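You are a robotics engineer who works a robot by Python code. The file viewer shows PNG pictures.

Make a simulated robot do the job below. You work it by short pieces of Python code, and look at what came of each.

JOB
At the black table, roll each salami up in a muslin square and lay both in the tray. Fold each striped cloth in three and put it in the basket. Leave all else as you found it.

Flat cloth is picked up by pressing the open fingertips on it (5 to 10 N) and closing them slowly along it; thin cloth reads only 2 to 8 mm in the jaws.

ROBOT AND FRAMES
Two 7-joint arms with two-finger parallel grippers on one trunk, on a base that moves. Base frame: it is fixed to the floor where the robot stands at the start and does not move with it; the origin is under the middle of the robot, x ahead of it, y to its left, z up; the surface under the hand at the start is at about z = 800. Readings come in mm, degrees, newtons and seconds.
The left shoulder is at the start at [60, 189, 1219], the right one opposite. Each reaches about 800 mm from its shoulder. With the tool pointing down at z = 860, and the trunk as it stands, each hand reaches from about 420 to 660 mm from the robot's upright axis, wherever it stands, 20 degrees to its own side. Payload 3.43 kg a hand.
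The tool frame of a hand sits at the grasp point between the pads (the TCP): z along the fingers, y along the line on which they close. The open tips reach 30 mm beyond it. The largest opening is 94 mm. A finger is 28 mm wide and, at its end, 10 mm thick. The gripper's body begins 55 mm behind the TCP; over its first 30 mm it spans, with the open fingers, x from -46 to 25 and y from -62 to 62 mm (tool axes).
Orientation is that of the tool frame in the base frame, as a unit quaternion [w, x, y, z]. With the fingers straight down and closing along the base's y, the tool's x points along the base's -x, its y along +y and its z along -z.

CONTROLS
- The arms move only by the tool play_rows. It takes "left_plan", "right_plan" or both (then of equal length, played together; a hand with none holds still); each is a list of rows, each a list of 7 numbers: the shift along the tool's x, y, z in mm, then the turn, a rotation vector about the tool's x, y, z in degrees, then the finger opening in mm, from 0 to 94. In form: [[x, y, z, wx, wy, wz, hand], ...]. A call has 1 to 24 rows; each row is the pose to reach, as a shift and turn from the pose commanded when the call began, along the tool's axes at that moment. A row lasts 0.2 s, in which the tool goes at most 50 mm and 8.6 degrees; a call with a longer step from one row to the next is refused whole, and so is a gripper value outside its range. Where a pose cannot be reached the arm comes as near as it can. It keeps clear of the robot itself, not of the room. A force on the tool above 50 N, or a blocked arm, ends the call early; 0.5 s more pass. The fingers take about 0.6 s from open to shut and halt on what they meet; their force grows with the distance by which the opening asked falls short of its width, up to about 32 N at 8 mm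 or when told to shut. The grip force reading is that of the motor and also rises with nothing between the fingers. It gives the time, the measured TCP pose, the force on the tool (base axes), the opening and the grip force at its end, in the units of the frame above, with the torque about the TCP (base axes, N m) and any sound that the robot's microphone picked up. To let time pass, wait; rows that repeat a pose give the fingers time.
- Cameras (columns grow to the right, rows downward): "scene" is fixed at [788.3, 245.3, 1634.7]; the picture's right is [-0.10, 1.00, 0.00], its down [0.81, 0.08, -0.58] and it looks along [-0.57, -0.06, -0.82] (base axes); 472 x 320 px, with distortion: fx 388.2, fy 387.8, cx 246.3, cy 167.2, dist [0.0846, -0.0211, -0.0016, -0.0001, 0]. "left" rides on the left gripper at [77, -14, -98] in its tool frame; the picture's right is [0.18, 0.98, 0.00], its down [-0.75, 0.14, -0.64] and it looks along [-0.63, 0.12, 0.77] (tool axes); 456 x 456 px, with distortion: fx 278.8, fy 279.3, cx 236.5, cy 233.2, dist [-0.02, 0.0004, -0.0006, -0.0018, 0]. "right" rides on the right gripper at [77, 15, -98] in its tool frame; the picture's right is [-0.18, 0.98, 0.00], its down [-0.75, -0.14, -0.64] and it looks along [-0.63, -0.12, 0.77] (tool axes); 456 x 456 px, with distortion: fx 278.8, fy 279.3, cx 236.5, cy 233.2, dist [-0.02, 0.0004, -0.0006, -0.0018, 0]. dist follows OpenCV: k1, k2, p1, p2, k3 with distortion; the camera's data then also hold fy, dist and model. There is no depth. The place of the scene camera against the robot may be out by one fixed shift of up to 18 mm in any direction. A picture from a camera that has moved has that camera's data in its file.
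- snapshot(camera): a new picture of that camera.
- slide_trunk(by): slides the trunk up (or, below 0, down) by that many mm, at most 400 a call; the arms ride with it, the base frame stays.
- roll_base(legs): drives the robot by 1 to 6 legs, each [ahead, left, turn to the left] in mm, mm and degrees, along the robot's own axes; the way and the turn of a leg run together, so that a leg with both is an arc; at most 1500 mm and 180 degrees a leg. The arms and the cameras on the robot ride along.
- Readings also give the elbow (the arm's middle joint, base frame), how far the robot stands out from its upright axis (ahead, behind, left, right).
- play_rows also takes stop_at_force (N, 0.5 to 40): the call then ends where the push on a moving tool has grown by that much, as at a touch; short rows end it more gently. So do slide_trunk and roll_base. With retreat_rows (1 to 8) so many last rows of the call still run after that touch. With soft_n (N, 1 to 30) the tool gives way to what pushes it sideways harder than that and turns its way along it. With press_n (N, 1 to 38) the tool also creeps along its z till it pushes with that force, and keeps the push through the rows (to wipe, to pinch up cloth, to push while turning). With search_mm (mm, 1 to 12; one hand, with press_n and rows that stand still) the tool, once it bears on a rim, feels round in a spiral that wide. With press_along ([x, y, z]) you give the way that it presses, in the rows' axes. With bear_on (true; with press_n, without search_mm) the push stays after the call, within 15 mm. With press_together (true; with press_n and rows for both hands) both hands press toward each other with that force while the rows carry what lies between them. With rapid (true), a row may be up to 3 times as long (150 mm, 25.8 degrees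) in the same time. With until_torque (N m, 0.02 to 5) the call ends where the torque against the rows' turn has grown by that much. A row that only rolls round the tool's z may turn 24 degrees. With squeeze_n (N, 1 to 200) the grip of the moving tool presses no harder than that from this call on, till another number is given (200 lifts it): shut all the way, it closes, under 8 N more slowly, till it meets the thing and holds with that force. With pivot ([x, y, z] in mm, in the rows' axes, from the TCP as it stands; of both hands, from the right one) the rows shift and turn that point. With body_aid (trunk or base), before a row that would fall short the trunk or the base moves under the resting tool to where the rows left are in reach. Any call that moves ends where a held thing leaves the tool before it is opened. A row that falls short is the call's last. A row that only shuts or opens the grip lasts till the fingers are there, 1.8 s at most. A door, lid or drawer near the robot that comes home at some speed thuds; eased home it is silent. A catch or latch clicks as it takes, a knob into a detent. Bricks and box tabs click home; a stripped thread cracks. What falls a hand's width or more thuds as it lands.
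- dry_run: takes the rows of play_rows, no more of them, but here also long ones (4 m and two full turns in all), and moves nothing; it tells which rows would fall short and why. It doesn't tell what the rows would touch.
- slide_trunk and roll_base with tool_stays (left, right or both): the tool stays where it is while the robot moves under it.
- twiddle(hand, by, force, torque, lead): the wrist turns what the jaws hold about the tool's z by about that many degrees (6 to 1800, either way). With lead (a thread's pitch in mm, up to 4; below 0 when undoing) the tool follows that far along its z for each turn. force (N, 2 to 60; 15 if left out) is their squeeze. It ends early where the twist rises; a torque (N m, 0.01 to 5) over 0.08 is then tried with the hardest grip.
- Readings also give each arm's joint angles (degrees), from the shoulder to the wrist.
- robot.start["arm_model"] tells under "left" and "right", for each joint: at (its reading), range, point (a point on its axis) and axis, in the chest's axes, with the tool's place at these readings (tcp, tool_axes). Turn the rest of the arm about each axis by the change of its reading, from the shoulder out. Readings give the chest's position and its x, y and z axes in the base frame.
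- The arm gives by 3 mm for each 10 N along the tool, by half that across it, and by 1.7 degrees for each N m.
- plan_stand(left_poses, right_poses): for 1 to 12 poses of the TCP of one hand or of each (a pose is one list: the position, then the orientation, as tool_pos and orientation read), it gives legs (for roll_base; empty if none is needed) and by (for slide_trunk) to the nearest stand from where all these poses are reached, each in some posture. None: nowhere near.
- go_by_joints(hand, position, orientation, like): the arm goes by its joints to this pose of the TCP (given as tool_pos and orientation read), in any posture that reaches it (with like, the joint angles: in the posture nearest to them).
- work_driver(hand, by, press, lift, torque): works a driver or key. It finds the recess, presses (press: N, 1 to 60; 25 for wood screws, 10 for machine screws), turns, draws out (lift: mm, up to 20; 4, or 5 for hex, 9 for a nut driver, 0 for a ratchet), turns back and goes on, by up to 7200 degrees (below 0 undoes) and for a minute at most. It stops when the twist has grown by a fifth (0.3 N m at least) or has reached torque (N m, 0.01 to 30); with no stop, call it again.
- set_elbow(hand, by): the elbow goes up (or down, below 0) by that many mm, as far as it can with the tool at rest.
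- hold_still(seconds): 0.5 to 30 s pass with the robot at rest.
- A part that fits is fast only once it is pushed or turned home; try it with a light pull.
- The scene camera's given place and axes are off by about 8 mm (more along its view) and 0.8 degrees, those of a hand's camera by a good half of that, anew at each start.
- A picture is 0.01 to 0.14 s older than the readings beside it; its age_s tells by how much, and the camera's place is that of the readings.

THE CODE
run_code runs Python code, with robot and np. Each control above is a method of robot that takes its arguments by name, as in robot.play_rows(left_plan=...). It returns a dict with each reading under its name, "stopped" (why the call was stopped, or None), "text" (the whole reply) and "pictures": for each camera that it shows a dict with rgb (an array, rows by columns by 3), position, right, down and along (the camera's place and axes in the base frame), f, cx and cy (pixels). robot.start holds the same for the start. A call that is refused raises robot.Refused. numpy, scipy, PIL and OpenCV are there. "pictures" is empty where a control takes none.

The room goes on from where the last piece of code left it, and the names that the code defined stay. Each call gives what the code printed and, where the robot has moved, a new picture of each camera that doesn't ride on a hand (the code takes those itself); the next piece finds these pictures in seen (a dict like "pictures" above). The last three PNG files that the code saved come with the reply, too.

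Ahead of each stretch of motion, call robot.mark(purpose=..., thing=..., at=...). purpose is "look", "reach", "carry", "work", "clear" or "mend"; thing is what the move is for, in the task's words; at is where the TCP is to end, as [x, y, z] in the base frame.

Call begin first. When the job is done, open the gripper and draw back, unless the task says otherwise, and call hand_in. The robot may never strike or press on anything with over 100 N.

Request:
begin()

```text
The code runs in /workdir/runs/start0.
clock: 0.0
left_tool_pos: [72.9, 545.2, 1031.2]
left_orientation: [0.001, 0.004, 1.0, -0.003]
left_force: [0.0, 0.0, 0.0]
left_ft_torque: [0.0, 0.0, 0.0]
left_grip_width: 93.9
left_grip_force: 0.0
left_joint angles: [88.0, 19.5, 26.2, 104.5, 0.2, 30.0, -88.7]
left_elbow: [67.0, 379.0, 1454.9]
right_tool_pos: [352.8, 6.8, 1034.3]
right_orientation: [0.001, -0.002, 1.0, -0.005]
right_force: [0.0, 0.0, 0.0]
right_ft_torque: [0.0, 0.0, 0.0]
right_grip_width: 93.9
right_grip_force: 0.1
right_joint angles: [-33.8, 20.8, 22.2, 108.0, -0.9, 29.0, 34.4]
right_elbow: [218.0, -82.7, 1460.1]
trunk travel left (down, up): [-791.0, 199.0]
robot x, y, heading: [0.7, 2.6, -0.1]
stands out: [400.0, 230.0, 610.0, 280.0]
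chest position: [0.6, 2.0, 1218.7]
chest axes: [[1.0, 0.0, -0.0004], [0.0, 1.0, -0.0016], [0.0004, 0.0016, 1.0]]
at 0 s; pictures: scene
```

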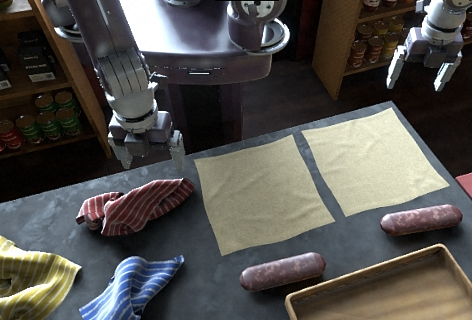

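```python
import numpy as np, cv2, json
from PIL import Image
print(robot.start.keys())
print({k:(v if k not in('pictures','arm_model','text') else '') for k,v in robot.start.items()})
print(robot.start['arm_model'])
p=robot.start['pictures']['scene']
print({k:v for k,v in p.items() if k!='rgb'})
def save(p,name,s=3):
    im=Image.fromarray(np.asarray(p['rgb']).astype(np.uint8))
    im=im.resize((im.width*s,im.height*s),Image.LANCZOS); im.save(name)
save(p,'scene.png')
L=robot.snapshot(camera='left'); R=robot.snapshot(camera='right')
print(L.keys())
save(L['pictures']['left'],'l.png',2); save(R['pictures']['right'],'r.png',2)
print({k:v for k,v in L['pictures']['left'].items() if k!='rgb'})
print({k:v for k,v in R['pictures']['right'].items() if k!='rgb'})
```

```text
dict_keys(['stopped', 'text', 'clock', 'left_tool_pos', 'left_orientation', 'left_force', 'left_ft_torque', 'left_grip_width', 'left_grip_force', 'left_joint angles', 'left_elbow', 'right_tool_pos', 'right_orientation', 'right_force', 'right_ft_torque', 'right_grip_width', 'right_grip_force', 'right_joint angles', 'right_elbow', 'trunk travel left (down, up)', 'robot x, y, heading', 'stands out', 'chest position', 'chest axes', 'pictures', 'arm_model'])
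{'stopped': None, 'text': '', 'clock': 0.0, 'left_tool_pos': [72.9, 545.2, 1031.2], 'left_orientation': [0.001, 0.004, 1.0, -0.003], 'left_force': [0.0, 0.0, 0.0], 'left_ft_torque': [0.0, 0.0, 0.0], 'left_grip_width': 93.9, 'left_grip_force': 0.0, 'left_joint angles': [88.0, 19.5, 26.2, 104.5, 0.2, 30.0, -88.7], 'left_elbow': [67.0, 379.0, 1454.9], 'right_tool_pos': [352.8, 6.8, 1034.3], 'right_orientation': [0.001, -0.002, 1.0, -0.005], 'right_force': [0.0, 0.0, 0.0], 'right_ft_torque': [0.0, 0.0, 0.0], 'right_grip_width': 93.9, 'right_grip_force': 0.1, 'right_joint angles': [-33.8, 20.8, 22.2, 108.0, -0.9, 29.0, 34.4], 'right_elbow': [218.0, -82.7, 1460.1], 'trunk travel left (down, up)': [-791.0, 199.0], 'robot x, y, heading': [0.7, 2.6, -0.1], 'stands out': [400.0, 230.0, 610.0, 280.0], 'chest position': [0.6, 2.0, 1218.7], 'chest axes': [[1.0, 0.0, -0.0004], [0.0, 1.0, -0.0016], [0.0004, 0.0016, 1.0]], 'pictures': '', 'arm_model': ''}
{'left': {'at': [88.05, 19.48, 26.17, 104.48, 0.21, 30.05, -88.73], 'range': [[-129.0, 129.0], [-18.0, 155.0], [-26.0, 95.0], [2.0, 147.0], [-164.0, 164.0], [-115.0, 55.0], [-172.0, 172.0]], 'point': [[59.6, 187.0, -99.3], [59.5, 186.8, 0.7], [61.3, 239.5, 150.5], [65.9, 377.0, 236.9], [68.5, 450.3, 179.2], [71.6, 542.1, 19.9], [71.8, 542.0, -50.1]], 'axis': [[-0.0004, -0.0016, 1.0], [-0.9994, 0.0341, -0.0003], [-0.9994, 0.0341, -0.0003], [-0.9994, 0.0341, -0.0003], [-0.0173, -0.4992, 0.8663], [-0.9995, 0.031, -0.0021], [-0.0021, 0.0014, 1.0]], 'slides': [False, False, False, False, False, False, False], 'tcp': [72.1, 541.8, -185.1], 'tool_axes': [[-1.0, 0.0089, -0.0021], [0.0089, 1.0, -0.0014], [0.0021, -0.0014, -1.0]]}, 'right': {'at': [-33.82, 20.84, 22.23, 108.03, -0.9, 29.04, 34.36], 'range': [[-129.0, 129.0], [-18.0, 155.0], [-26.0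, 95.0], [2.0, 147.0], [-164.0, 164.0], [-115.0, 55.0], [-172.0, 172.0]], 'point': [[59.6, -190.7, -99.9], [59.5, -190.8, 0.1], [106.4, -159.6, 148.6], [217.5, -85.4, 241.0], [277.5, -45.1, 182.1], [351.4, 4.6, 21.2], [351.6, 4.2, -48.8]], 'axis': [[0.0004, 0.0016, -1.0], [-0.5565, 0.8308, 0.0012], [-0.5565, 0.8308, 0.0012], [-0.5565, 0.8308, 0.0012], [0.4019, 0.2704, -0.8748], [-0.5679, 0.8231, -0.0065], [0.0027, -0.0061, -1.0]], 'slides': [False, False, False, False, False, False, False], 'tcp': [352.0, 3.4, -183.8], 'tool_axes': [[-1.0, -0.0043, -0.0026], [-0.0043, 1.0, -0.0061], [0.0027, -0.0061, -1.0]]}}
{'position': array([ 788.3,  245.3, 1634.7]), 'right': array([-0.0994,  0.9951,  0.    ]), 'down': array([ 0.8128,  0.0812, -0.5768]), 'along': array([-0.574 , -0.0573, -0.8169]), 'f': 388.2, 'cx': 246.3, 'cy': 167.2, 'fy': 387.8, 'dist': array([ 0.0846, -0.0211, -0.0016, -0.0001,  0.    ]), 'model': 'radial', 'age_s': 0.041}
dict_keys(['stopped', 'text', 'taken', 'pictures'])
{'position': array([  -4.9,  532.4, 1129.5]), 'right': array([-0.1755,  0.9845, -0.0067]), 'down': array([0.7547, 0.1389, 0.6413]), 'along': array([ 0.6322,  0.1075, -0.7673]), 'f': 278.8, 'cx': 236.5, 'cy': 233.2, 'fy': 279.3, 'dist': array([-0.02  ,  0.0004, -0.0006, -0.0018,  0.    ]), 'model': 'radial', 'age_s': 0.038}
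{'position': array([ 275.5,   21.6, 1131.3]), 'right': array([ 0.18  ,  0.9836, -0.0109]), 'down': array([ 0.7537, -0.1308,  0.6441]), 'along': array([ 0.6321, -0.1242, -0.7648]), 'f': 278.8, 'cx': 236.5, 'cy': 233.2, 'fy': 279.3, 'dist': array([-0.02  ,  0.0004, -0.0006, -0.0018,  0.    ]), 'model': 'radial', 'age_s': 0.048}
at 0 s; pictures: scene.png, l.png, r.png
```

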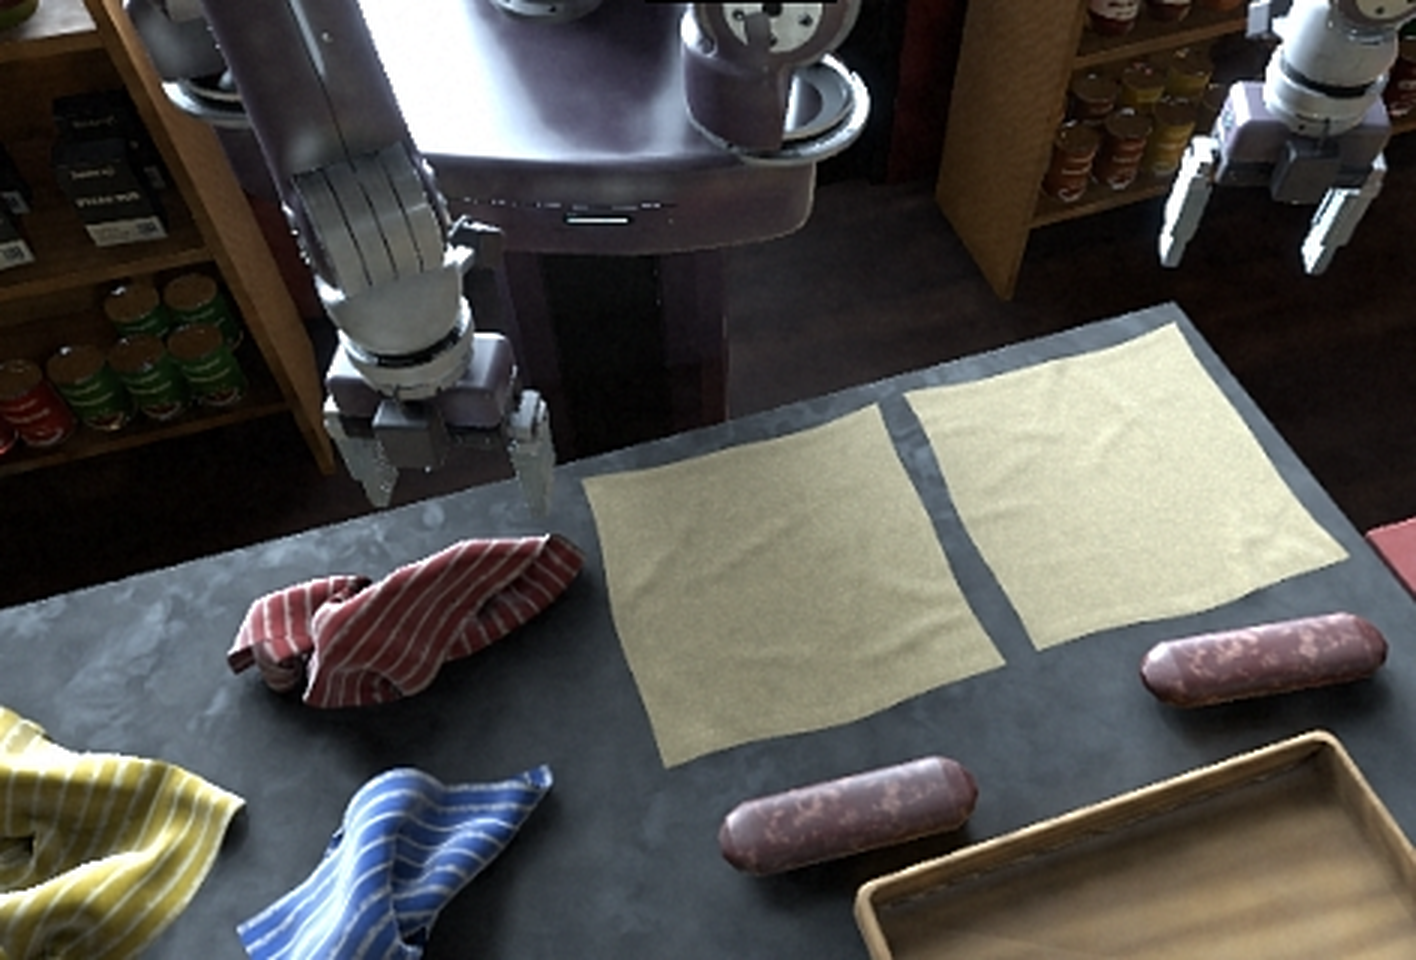

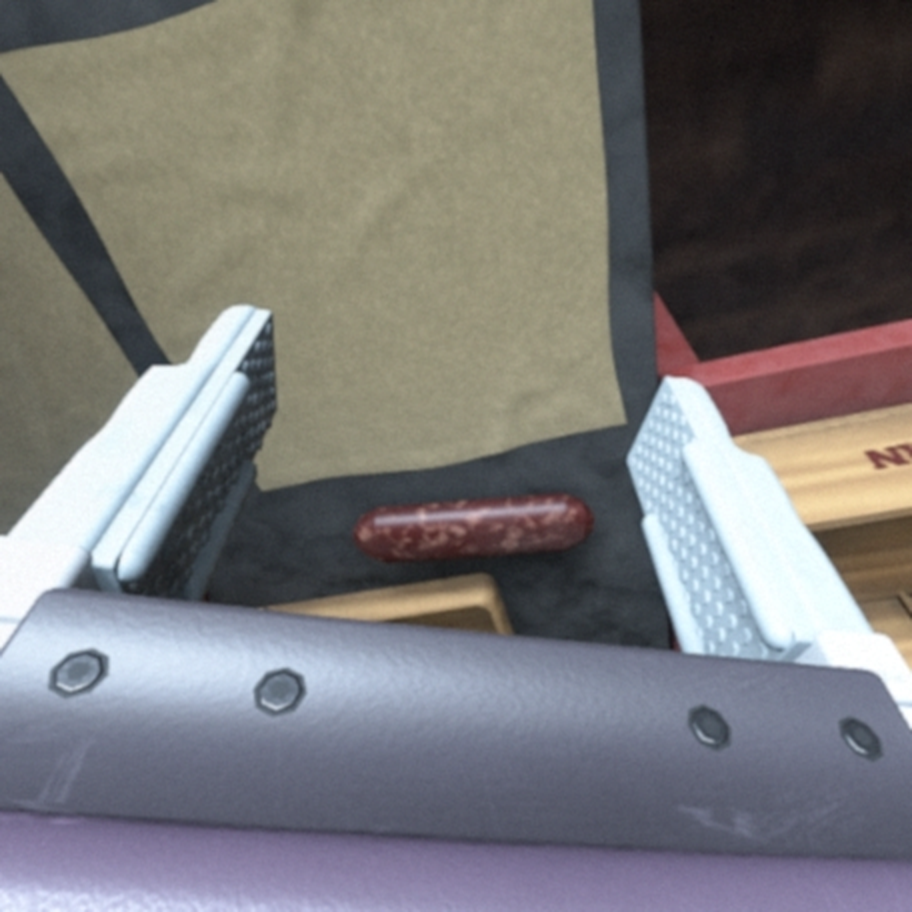

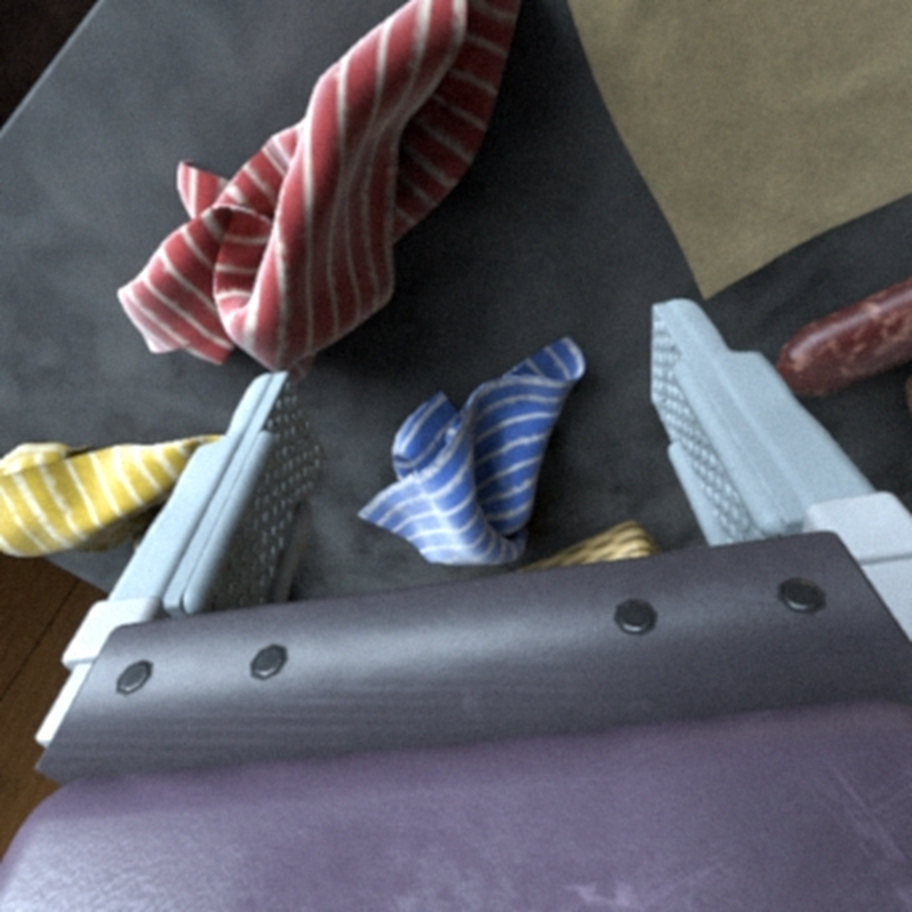

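```python
from scipy.spatial.transform import Rotation as Rot
def K(p): return np.array([[p['f'],0,p['cx']],[0,p.get('fy',p['f']),p['cy']],[0,0,1]])
def proj(p,P):
    P=np.asarray(P,float); sh=P.shape[:-1]; P=P.reshape(-1,3)-p['position']
    X=P@p['right']; Y=P@p['down']; Z=P@p['along']
    Zs=np.where(Z>1,Z,1); x=X/Zs; y=Y/Zs; k1,k2,p1,p2,k3=p['dist']
    r2=x*x+y*y; rad=1+k1*r2+k2*r2*r2+k3*r2**3
    xd=x*rad+2*p1*x*y+p2*(r2+2*x*x); yd=y*rad+p1*(r2+2*y*y)+2*p2*x*y
    u=p['f']*xd+p['cx']; v=p['fy']*yd+p['cy']
    bad=(Z<=1)|(r2>2.5); u[bad]=-1e4; v[bad]=-1e4
    return np.stack([u,v],-1).reshape(sh+(2,))
def ray(p,u,v):
    n=cv2.undistortPoints(np.array([[[u,v]]],float),K(p),np.asarray(p['dist'],float))[0,0]
    d=n[0]*p['right']+n[1]*p['down']+p['along']; return d/np.linalg.norm(d)
def bp(p,u,v,z=800):
    d=ray(p,u,v); return p['position']+d*(z-p['position'][2])/d[2]
def tri(obs):
    A=np.zeros((3,3));b=np.zeros(3)
    for p,u,v in obs:
        d=ray(p,u,v); M=np.eye(3)-np.outer(d,d); A+=M; b+=M@p['position']
    X=np.linalg.solve(A,b)
    return X,[np.round(proj(p,X)-[u,v],1) for p,u,v in obs]
def ortho(p,xr=(0,900),yr=(-450,750),z=800,s=1.0,grid=50,name=None):
    # image: up=+x, left=+y
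    xs=np.arange(xr[1],xr[0],-1/s); ys=np.arange(yr[1],yr[0],-1/s)
    X,Y=np.meshgrid(xs,ys,indexing='ij')
    uv=proj(p,np.stack([X,Y,np.full_like(X,z)],-1)).astype(np.float32)
    im=cv2.remap(np.asarray(p['rgb']).astype(np.uint8),uv[...,0],uv[...,1],cv2.INTER_CUBIC)
    im=np.ascontiguousarray(im)
    if grid:
        ov=im.copy()
        for x in range(int(np.ceil(xr[0]/grid))*grid,int(xr[1])+1,grid):
            r=int((xr[1]-x)*s); cv2.line(ov,(0,r),(im.shape[1],r),(0,255,255),1)
        for y in range(int(np.ceil(yr[0]/grid))*grid,int(yr[1])+1,grid):
            c=int((yr[1]-y)*s); cv2.line(ov,(c,0),(c,im.shape[0]),(0,255,255),1)
        im=cv2.addWeighted(im,0.8,ov,0.2,0)
        for x in range(int(np.ceil(xr[0]/grid))*grid,int(xr[1])+1,grid):
            r=int((xr[1]-x)*s); cv2.putText(im,str(x),(2,r-2),0,0.4,(255,255,0),1)
        for y in range(int(np.ceil(yr[0]/grid))*grid,int(yr[1])+1,grid):
            c=int((yr[1]-y)*s); cv2.putText(im,str(y),(c+2,12),0,0.4,(255,255,0),1)
    if name: Image.fromarray(im).save(name)
    return im
S0=robot.start['pictures']['scene']; L0=L['pictures']['left']; R0=R['pictures']['right']
ortho(S0,(0,900),(-450,750),name='o1.png');ortho(L0,(0,900),(-450+250,750+250),name='o2.png');ortho(R0,(0,1000),(-550,650),name='o3.png');
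# triangulate
print(tri([(S0,1349/3-.33,556/3-.33),(L0,625/2-.25,423/2-.25)]))
print(tri([(S0,1036/3-.33,650/3-.33),(L0,260/2-.25,490/2-.25)]))
print(tri([(S0,669/3-.33,768/3-.33),(R0,705/2-.25,299/2-.25)]))
```

```text
(array([208.51396452, 687.59716422, 800.64876731]), [array([-3.7,  0.3]), array([5.1, 2.4])])
(array([321.0159771 , 426.03462094, 804.33718268]), [array([-4.3, -1.8]), array([6.5, 2.7])])
(array([446.84238317, 148.44166318, 780.05890808]), [array([-3.4,  1.3]), array([ 6.3, -3.4])])
at 0 s; pictures: o1.png, o2.png, o3.png
```

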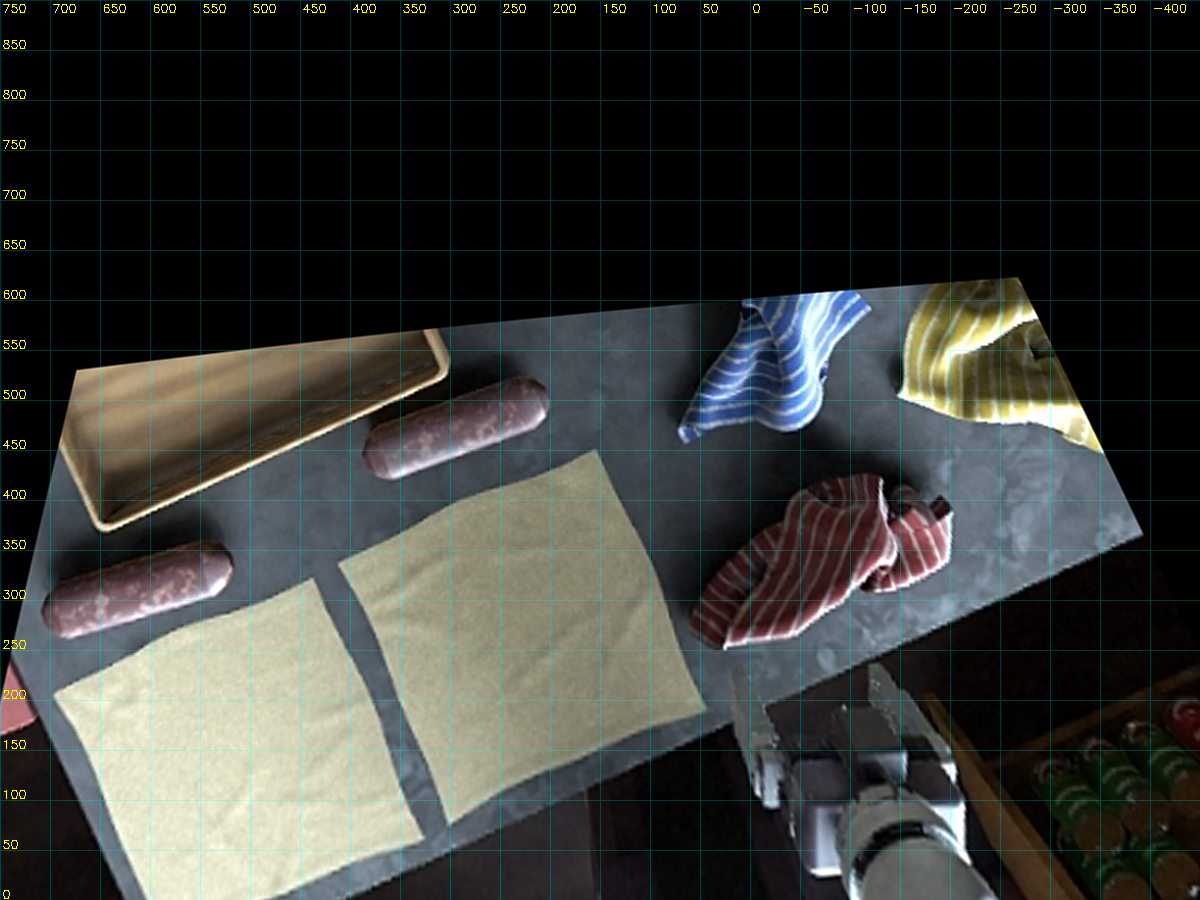

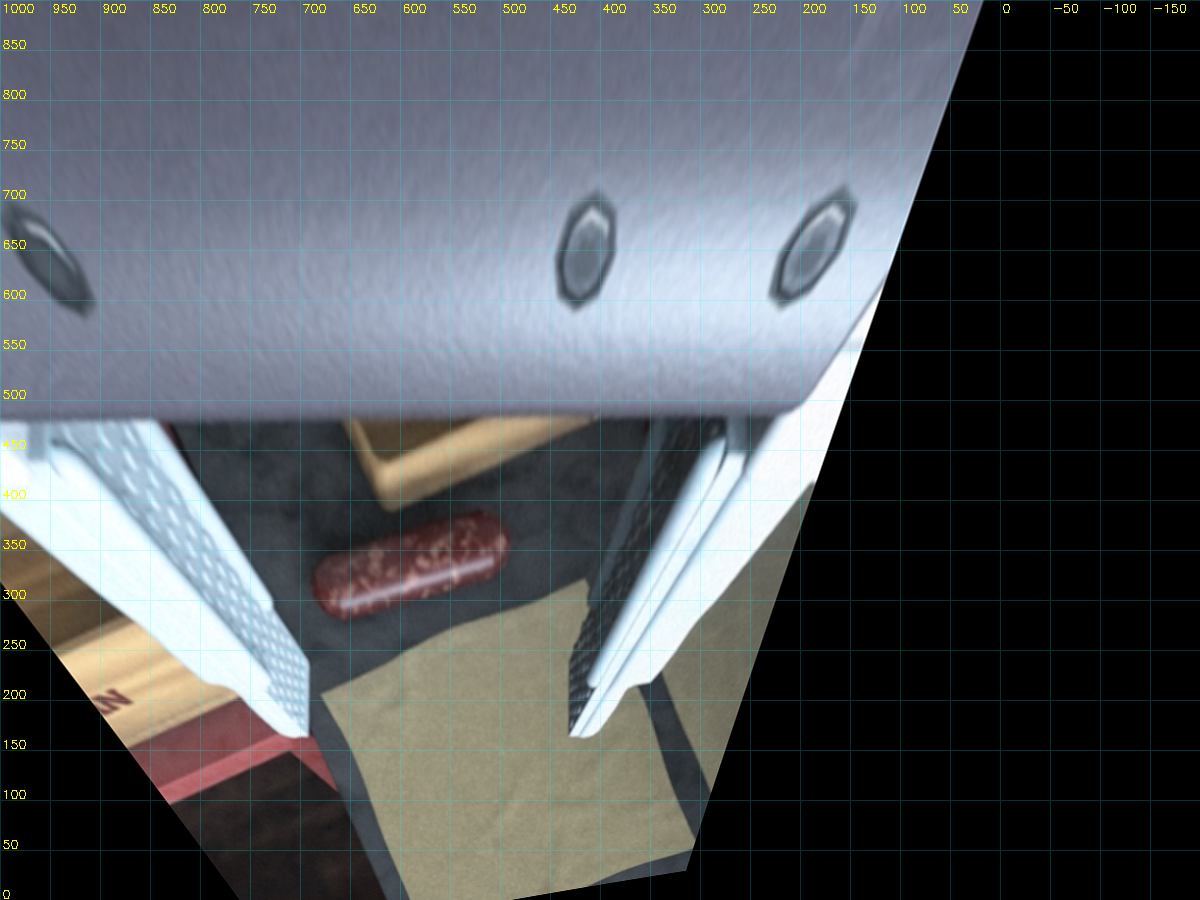

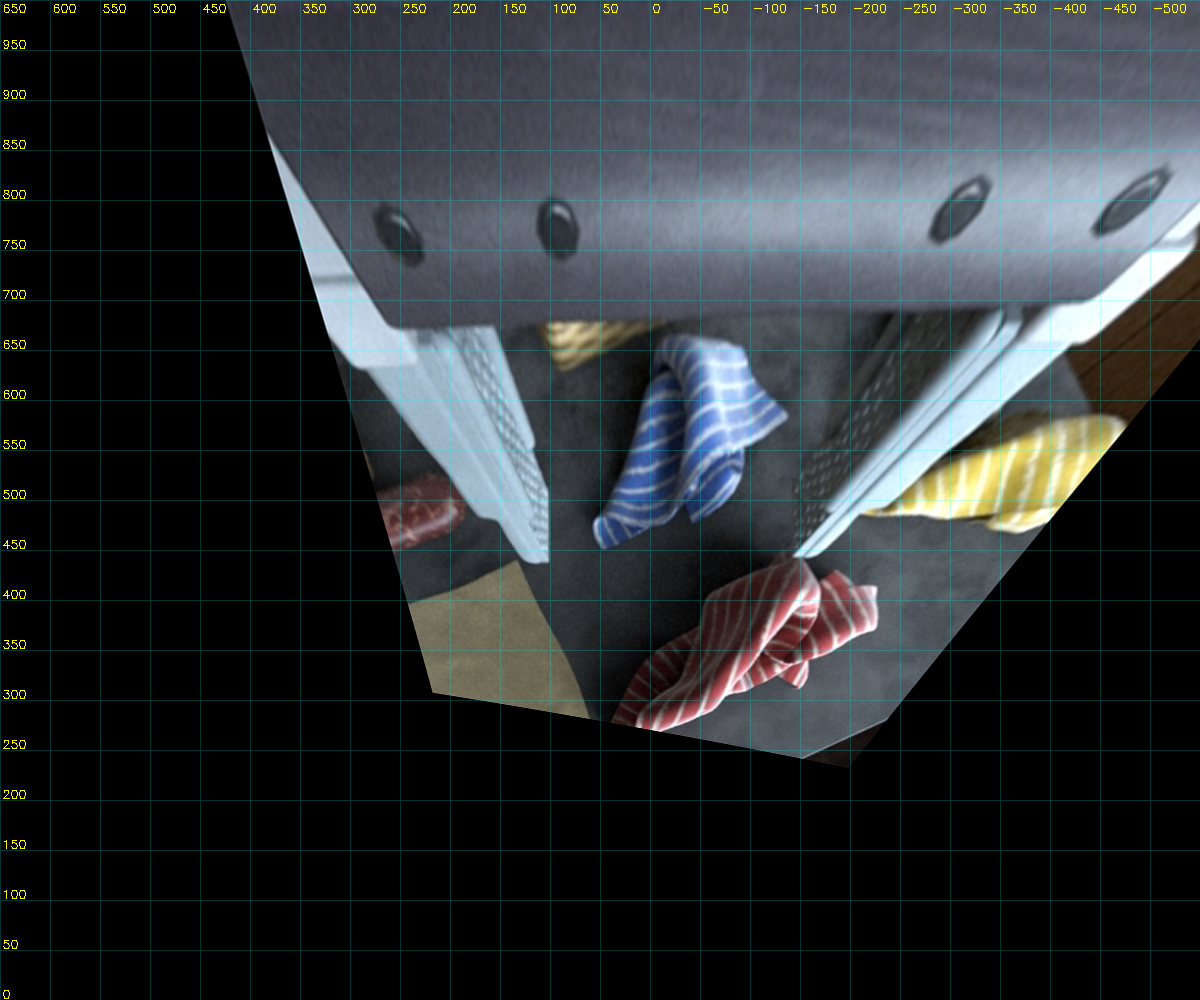

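```python
def s3(u,v): return (u/3-.33,v/3-.33)
for n,(u,v,z) in dict(shelfR=(332,473,0),shelfR2=(0,475,60),shelfL=(1010,300,0),shelfL2=(935,195,0),door=(890,182,0),e1=(0,609,800),e2=(1170,303,800),e3=(1365,533,800),e4=(560,466,800)).items():
    print(n,np.round(bp(S0,*s3(u,v),z)))
e1=bp(S0,*s3(0,609));e2=bp(S0,*s3(1170,303)); d=e2-e1; print(np.degrees(np.arctan2(d[1],d[0]))-90)
AM=robot.start['arm_model']
def fk(side,q):
    m=AM[side]; R=np.eye(3); t=np.zeros(3); pts=[]
    for i in range(7):
        a=np.array(m['axis'][i]); a=a/np.linalg.norm(a); p=np.array(m['point'][i])
        pts.append(R@p+t)
        Ri=Rot.from_rotvec(a*np.radians(q[i]-m['at'][i])).as_matrix()
        t=R@(p-Ri@p)+t; R=R@Ri
    return R@np.array(m['tcp'])+t, R@np.array(m['tool_axes']).T, np.array(pts)
print(fk('right',AM['right']['at']))
print(fk('right',[0,0,0,0,0,0,0]))
print(fk('left',[0,0,0,0,0,0,0]))
print([m for m in dir(robot) if not m.startswith('_')])
r=robot.dry_run(right_plan=[[0,0,204,0,0,0,94],[100,0,204,0,0,0,94],[100,-200,204,0,0,0,94],[-200,-200,204,0,0,0,94],[-300,-200,204,0,0,0,94],[-400,-200,204,0,0,0,94]])
print(r)
```

```text
shelfR [-352. -578.    0.]
shelfR2 [ -252. -1073.    60.]
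shelfL [-892.  605.    0.]
shelfL2 [-1184.   458.     0.]
door [-1217.   364.     0.]
e1 [ 365. -393.  800.]
e2 [-79. 584. 800.]
e3 [181. 715. 800.]
e4 [178.  23. 800.]
24.476048628096493
(array([ 352. ,    3.4, -183.8]), array([[-1.    , -0.0043,  0.0027],
       [-0.0043,  1.    , -0.0061],
       [-0.0026, -0.0061, -1.    ]]), array([[ 5.960e+01, -1.907e+02, -9.990e+01],
       [ 5.950e+01, -1.908e+02,  1.000e-01],
       [ 1.064e+02, -1.596e+02,  1.486e+02],
       [ 2.175e+02, -8.540e+01,  2.410e+02],
       [ 2.775e+02, -4.510e+01,  1.821e+02],
       [ 3.514e+02,  4.600e+00,  2.120e+01],
       [ 3.516e+02,  4.200e+00, -4.880e+01]]))
(array([  59.17618382, -192.18430508,  793.06008092]), array([[ 1.00001255e+00,  1.90537580e-04, -4.15746972e-04],
       [-1.75293198e-04,  1.00002620e+00, -1.81982610e-03],
       [ 3.41656180e-04,  1.80830590e-03,  1.00002051e+00]]), array([[ 5.96000000e+01, -1.90700000e+02, -9.99000000e+01],
       [ 5.95435477e+01, -1.90776757e+02,  1.00054607e-01],
       [ 5.94882275e+01, -1.91046389e+02,  1.58924562e+02],
       [ 9.41166170e+01, -1.91388714e+02,  3.17629847e+02],
       [ 5.93765025e+01, -1.91511993e+02,  4.04153886e+02],
       [ 5.93213934e+01, -1.91850574e+02,  5.88056013e+02],
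       [ 5.92679062e+01, -1.91961982e+02,  6.58057332e+02]]))
(array([ 59.05805647, 185.53649576, 793.73375261]), array([[ 1.00004164e+00, -6.33306972e-05, -5.98396424e-04],
       [ 6.52648753e-05,  1.00003911e+00, -1.69763908e-03],
       [ 5.86071218e-04,  1.71635489e-03,  1.00000156e+00]]), array([[ 59.6       , 187.        , -99.3       ],
       [ 59.51798154, 186.89860394,   0.70016496],
       [ 59.46791249, 186.59053843, 159.50971313],
       [ 94.04894777, 186.3924591 , 318.24371315],
       [ 59.287935  , 186.17090083, 404.84950339],
       [ 59.19696812, 185.9484021 , 588.73338582],
       [ 59.1554365 , 185.77653085, 658.73351965]]))
['Refused', 'start']
{'stopped': None, 'text': 'right hand would fall short: row 3, 4, 5, 6 (row 3: joint 3 at its end (1 is at the shoulder); short by 69.0 mm and 0.0 degrees; no clear posture reaches the last pose from here; it does with the base 200.0 mm ahead and 0.0 to the left; with body_aid the robot looks for a place from which the rows are in reach)', 'right hand would fall short': 'row 3, 4, 5, 6 (row 3: joint 3 at its end (1 is at the shoulder); short by 69.0 mm and 0.0 degrees; no clear posture reaches the last pose from here; it does with the base 200.0 mm ahead and 0.0 to the left; with body_aid the robot looks for a place from which the rows are in reach)', 'pictures': {}}
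at 0 s; pictures: scene
```

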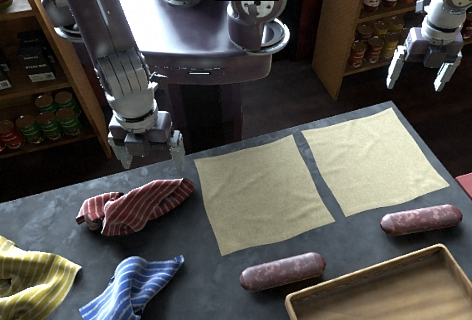

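```python
from scipy.optimize import least_squares
TH=np.radians(24.0); U=np.array([np.cos(TH),np.sin(TH),0]); V=np.array([-np.sin(TH),np.cos(TH),0]); Zv=np.array([0,0,1.])
RT=np.stack([U,V,Zv],1)   # table->base
def W(u,v=None,z=None):
    if v is None: return np.asarray(u,float)@RT.T
    return RT@np.array([u,v,z],float)
def T(P): return np.asarray(P,float)@RT
def bpt(p,u,v,z=800): return T(bp(p,u,v,z))
def ortho(p,ur=(100,900),vr=(-650,650),z=800,s=1.0,grid=50,name=None,gain=1.0,marks=()):
    xs=np.arange(ur[1],ur[0],-1/s); ys=np.arange(vr[1],vr[0],-1/s)
    X,Y=np.meshgrid(xs,ys,indexing='ij')
    uv=proj(p,W(np.stack([X,Y,np.full_like(X,z)],-1))).astype(np.float32)
    im=cv2.remap(np.asarray(p['rgb']).astype(np.uint8),uv[...,0],uv[...,1],cv2.INTER_CUBIC)
    im=np.ascontiguousarray(np.clip(im*float(gain),0,255).astype(np.uint8))
    if grid:
        ov=im.copy()
        for x in range(int(np.ceil(ur[0]/grid))*grid,int(ur[1])+1,grid):
            r=int((ur[1]-x)*s); cv2.line(ov,(0,r),(im.shape[1],r),(0,255,255),1)
        for y in range(int(np.ceil(vr[0]/grid))*grid,int(vr[1])+1,grid):
            c=int((vr[1]-y)*s); cv2.line(ov,(c,0),(c,im.shape[0]),(0,255,255),1)
        im=cv2.addWeighted(im,0.8,ov,0.2,0)
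        for x in range(int(np.ceil(ur[0]/grid))*grid,int(ur[1])+1,grid):
            r=int((ur[1]-x)*s); cv2.putText(im,str(x),(2,r-2),0,0.4,(255,255,0),1)
        for y in range(int(np.ceil(vr[0]/grid))*grid,int(vr[1])+1,grid):
            c=int((vr[1]-y)*s); cv2.putText(im,str(y),(c+2,12),0,0.4,(255,255,0),1)
    for m in marks: cv2.circle(im,(int((vr[1]-m[1])*s),int((ur[1]-m[0])*s)),4,(255,0,255),1)
    if name: Image.fromarray(im).save(name)
    return im
ortho(S0,(100,800),(-650,650),name='o1.png',gain=1.2)
# planar reach
m=AM['left']
def planar(q2,q3,q4):
    a=np.radians
    def rot(x,z,t): return x*np.cos(t)+z*np.sin(t), -x*np.sin(t)+z*np.cos(t)
    p3=rot(0,158.8,a(q2)); p4=rot(34.6,158.7,a(q2+q3)); p6=rot(-34.8,270.5,a(q2+q3+q4))
    return p3[0]+p4[0]+p6[0], p3[1]+p4[1]+p6[1]
g=np.meshgrid(np.linspace(-18,155,120),np.linspace(-26,95,90),np.linspace(2,147,120),indexing='ij')
x,z=planar(*g); sm=g[0]+g[1]+g[2]
for trunk in (-150,-75,0,100,199):
  for tz in (830,950,1100):
    out=[]
    for pitch in (120,145,180,215):
        q6=pitch-sm; ok=(q6>=-115)&(q6<=55)
        X=x+205*np.sin(np.radians(pitch)); Z=z+205*np.cos(np.radians(pitch))+1219+trunk
        s_=ok&(abs(Z-tz)<3)&(X>0)
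        out.append((pitch,int(X[s_].min()),int(X[s_].max())) if s_.any() else None)
    print(trunk,tz,out)
```

```text
-150 830 [(120, 163, 756), (145, 48, 707), (180, 62, 548), (215, 0, 277)]
-150 950 [(120, 265, 771), (145, 258, 709), (180, 157, 482), (215, 23, 145)]
-150 1100 [(120, 344, 756), (145, 279, 665), None, None]
-75 830 [(120, 168, 733), (145, 38, 693), (180, 0, 562), (215, 0, 312)]
-75 950 [(120, 144, 764), (145, 39, 711), (180, 114, 532), (215, 0, 246)]
-75 1100 [(120, 325, 768), (145, 283, 697), (180, 167, 388), None]
0 830 [(120, 139, 699), (145, 0, 669), (180, 0, 556), (215, 0, 327)]
0 950 [(120, 168, 748), (145, 48, 703), (180, 0, 556), (215, 0, 295)]
0 1100 [(120, 265, 771), (145, 258, 709), (180, 157, 482), (215, 23, 145)]
100 830 [(120, 0, 630), (145, 0, 618), (180, 0, 522), (215, 0, 317)]
100 950 [(120, 150, 709), (145, 4, 677), (180, 0, 560), (215, 0, 323)]
100 1100 [(120, 155, 760), (145, 45, 709), (180, 88, 540), (215, 0, 265)]
199 830 [(120, 0, 523), (145, 0, 540), (180, 0, 456), (215, 0, 276)]
199 950 [(120, 27, 647), (145, 0, 631), (180, 0, 532), (215, 0, 322)]
199 1100 [(120, 166, 731), (145, 36, 693), (180, 0, 562), (215, 0, 313)]
at 0 s; pictures: o1.png
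```

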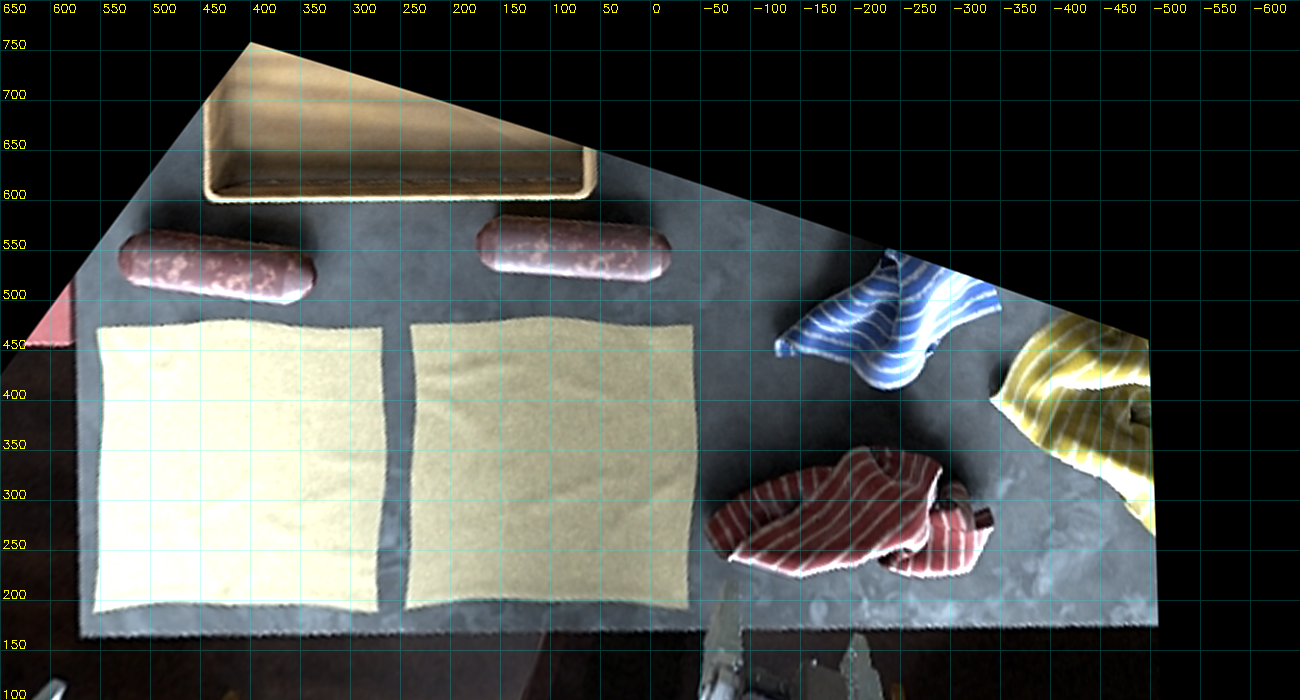

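```python
def q2R(q): return Rot.from_quat([q[1],q[2],q[3],q[0]]).as_matrix()
def R2q(R):
    x,y,z,w=Rot.from_matrix(R).as_quat(); return [w,x,y,z]
st=dict(robot.start)
def pose(side): return np.array(st[side+'_tool_pos']),q2R(st[side+'_orientation'])
RD=np.diag([-1.,1,-1])
def Rz(a): return Rot.from_euler('z',a,degrees=True).as_matrix()
def Ry(a): return Rot.from_euler('y',a,degrees=True).as_matrix()
def Rx(a): return Rot.from_euler('x',a,degrees=True).as_matrix()
def row(p0,R0,p,R,g): return [*map(float,R0.T@(p-p0)),*map(float,Rot.from_matrix(R0.T@R).as_rotvec(degrees=True)),float(g)]
p0,R0_=pose('right')
for yaw in (0,90,-90):
  for y in (-100,0,-200):
    rows=[row(p0,R0_,np.array([x,y,830.]),Rz(yaw)@RD,40) for x in (350,300,275,250,225,200,175,150)]
    r=robot.dry_run(right_plan=rows); print(yaw,y,r['text'][:200])
```

```text
0 -100 right hand would fall short: row 7, 8 (row 7: the arm would meet the robot's body; short by 23.0 mm and 0.0 degrees; the last pose is in reach with the trunk moved by 100.0 mm; with body_aid the robot
0 0 right hand would fall short: row 7, 8 (row 7: the arm would meet the robot's body; short by 24.0 mm and 0.0 degrees; the last pose is in reach with the trunk moved by -350.0 mm; with body_aid the robo
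0 -200 right hand would fall short: row 7, 8 (row 7: the arm would meet the robot's body; short by 22.0 mm and 0.0 degrees; the last pose is in reach with the trunk moved by 100.0 mm; with body_aid the robot
90 -100 right hand would fall short: row 7, 8 (row 7: the arm would meet the robot's body; short by 23.0 mm and 0.0 degrees; the last pose is in reach with the trunk moved by 150.0 mm; with body_aid the robot
90 0 right hand would fall short: row 7, 8 (row 7: the arm would meet the robot's body; short by 24.0 mm and 0.0 degrees; the last pose is in reach with the trunk moved by -350.0 mm; with body_aid the robo
90 -200 right hand would fall short: row 7, 8 (row 7: the arm would meet the robot's body; short by 22.0 mm and 0.0 degrees; the last pose is in reach with the trunk moved by 100.0 mm; with body_aid the robot
-90 -100 right hand would fall short: row 7, 8 (row 7: the arm would meet the robot's body; short by 23.0 mm and 0.0 degrees; the last pose is in reach with the trunk moved by 150.0 mm; with body_aid the robot
-90 0 right hand would fall short: row 7, 8 (row 7: the arm would meet the robot's body; short by 24.0 mm and 0.0 degrees; the last pose is in reach with the trunk moved by -350.0 mm; with body_aid the robo
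-90 -200 right hand would fall short: row 7, 8 (row 7: the arm would meet the robot's body; short by 22.0 mm and 0.0 degrees; the last pose is in reach with the trunk moved by 100.0 mm; with body_aid the robot
at 0 s; pictures: scene
```

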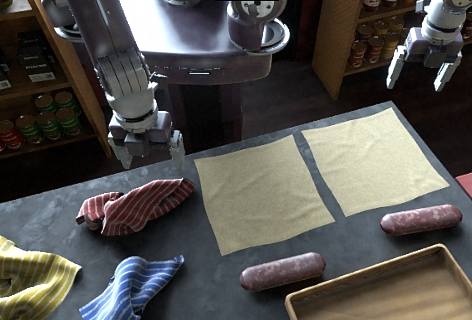

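```python
from scipy.interpolate import PchipInterpolator
from scipy.spatial.transform import Slerp
cmd={}
def upd(r,sync=True):
    for k,v in r.items():
        if k not in('pictures',): st[k]=v
    if sync:
        for s in('left','right'): cmd[s]=pose(s)
    return r
for s in('left','right'): cmd[s]=pose(s)
grip={'left':94.,'right':94.}
def Rt(yaw=0,tv=0,tu=0): return RT@Ry(tv)@Rx(tu)@Rz(yaw)@RD
def show(r=None):
    if r is not None and r.get('stopped'): print('STOPPED:',r['stopped'])
    for s in('left','right'):
        p,R=pose(s); print(s,'uvz',np.round(T(p),1),'z-axis',np.round(T(R[:,2]),2),'F',np.round(T(st[s+'_force']),1),'w',st[s+'_grip_width'],'gf',st[s+'_grip_force'],'q',np.round(st[s+'_joint angles']).astype(int))
    b=st['robot x, y, heading']; print('base',np.round(T([b[0],b[1],0])[:2]),b[2],'chest z',st['chest position'][2],'t',st['clock'])
    if r is not None:
        known=set(robot.start.keys())
        for k,v in r.items():
            if k not in known: print('  ',k,':',v)
def drive(u,v,head=24.5,**kw):
    x,y,h=st['robot x, y, heading']; d=Rz(-h)@(W(u,v,0)-[x,y,0]); th=np.radians(head-h)
    if abs(th)>1e-3:
        M=np.array([[np.sin(th),-(1-np.cos(th))],[1-np.cos(th),np.sin(th)]])/th; d=np.linalg.solve(M,d[:2])
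    r=upd(robot.roll_base(legs=[[float(d[0]),float(d[1]),float(head-h)]],**kw)); show(r); return r
shots=[]
def snap(cam):
    p=robot.snapshot(camera=cam)['pictures'][cam]; p=dict(p); p['cam']=cam
    if cam!='scene': p['tool']=pose(cam)
    p['tools']={s:pose(s) for s in('left','right')}; p['w']={s:st[s+'_grip_width'] for s in('left','right')}
    shots.append(p); return p
S0=dict(S0);S0['cam']='scene';L0=dict(L0);L0['cam']='left';L0['tool']=pose('left');R0=dict(R0);R0['cam']='right';R0['tool']=pose('right')
S0['tools']={s:pose(s) for s in('left','right')}
shots+= [S0,L0,R0]
robot.mark(purpose='reach',thing='salami',at=[float(x) for x in W(322,105,1034)])
r=drive(-30,101)
print(st['stands out'])
L1=snap('left');R1=snap('right');S1=snap('scene')
save(L1,'l.png',2);save(R1,'r.png',2);save(S1,'scene.png',3)
```

```text
left uvz [  34.4  645.6 1030.7] z-axis [ 0.   -0.01 -1.  ] F [-0.  -0.1  0.5] w 93.9 gf 0.0 q [ 88  20  26 104   0  30 -89]
right uvz [ 320.6  111.  1034.1] z-axis [ 0.   -0.01 -1.  ] F [-0.2  0.2  0.1] w 93.9 gf 0.0 q [-34  21  22 108  -1  29  34]
base [-35. 102.] 24.7 chest z 1218.5 t 2.1
[400.0, 260.0, 610.0, 280.0]
at 2 s; pictures: scene, l.png, r.png, scene.png
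```

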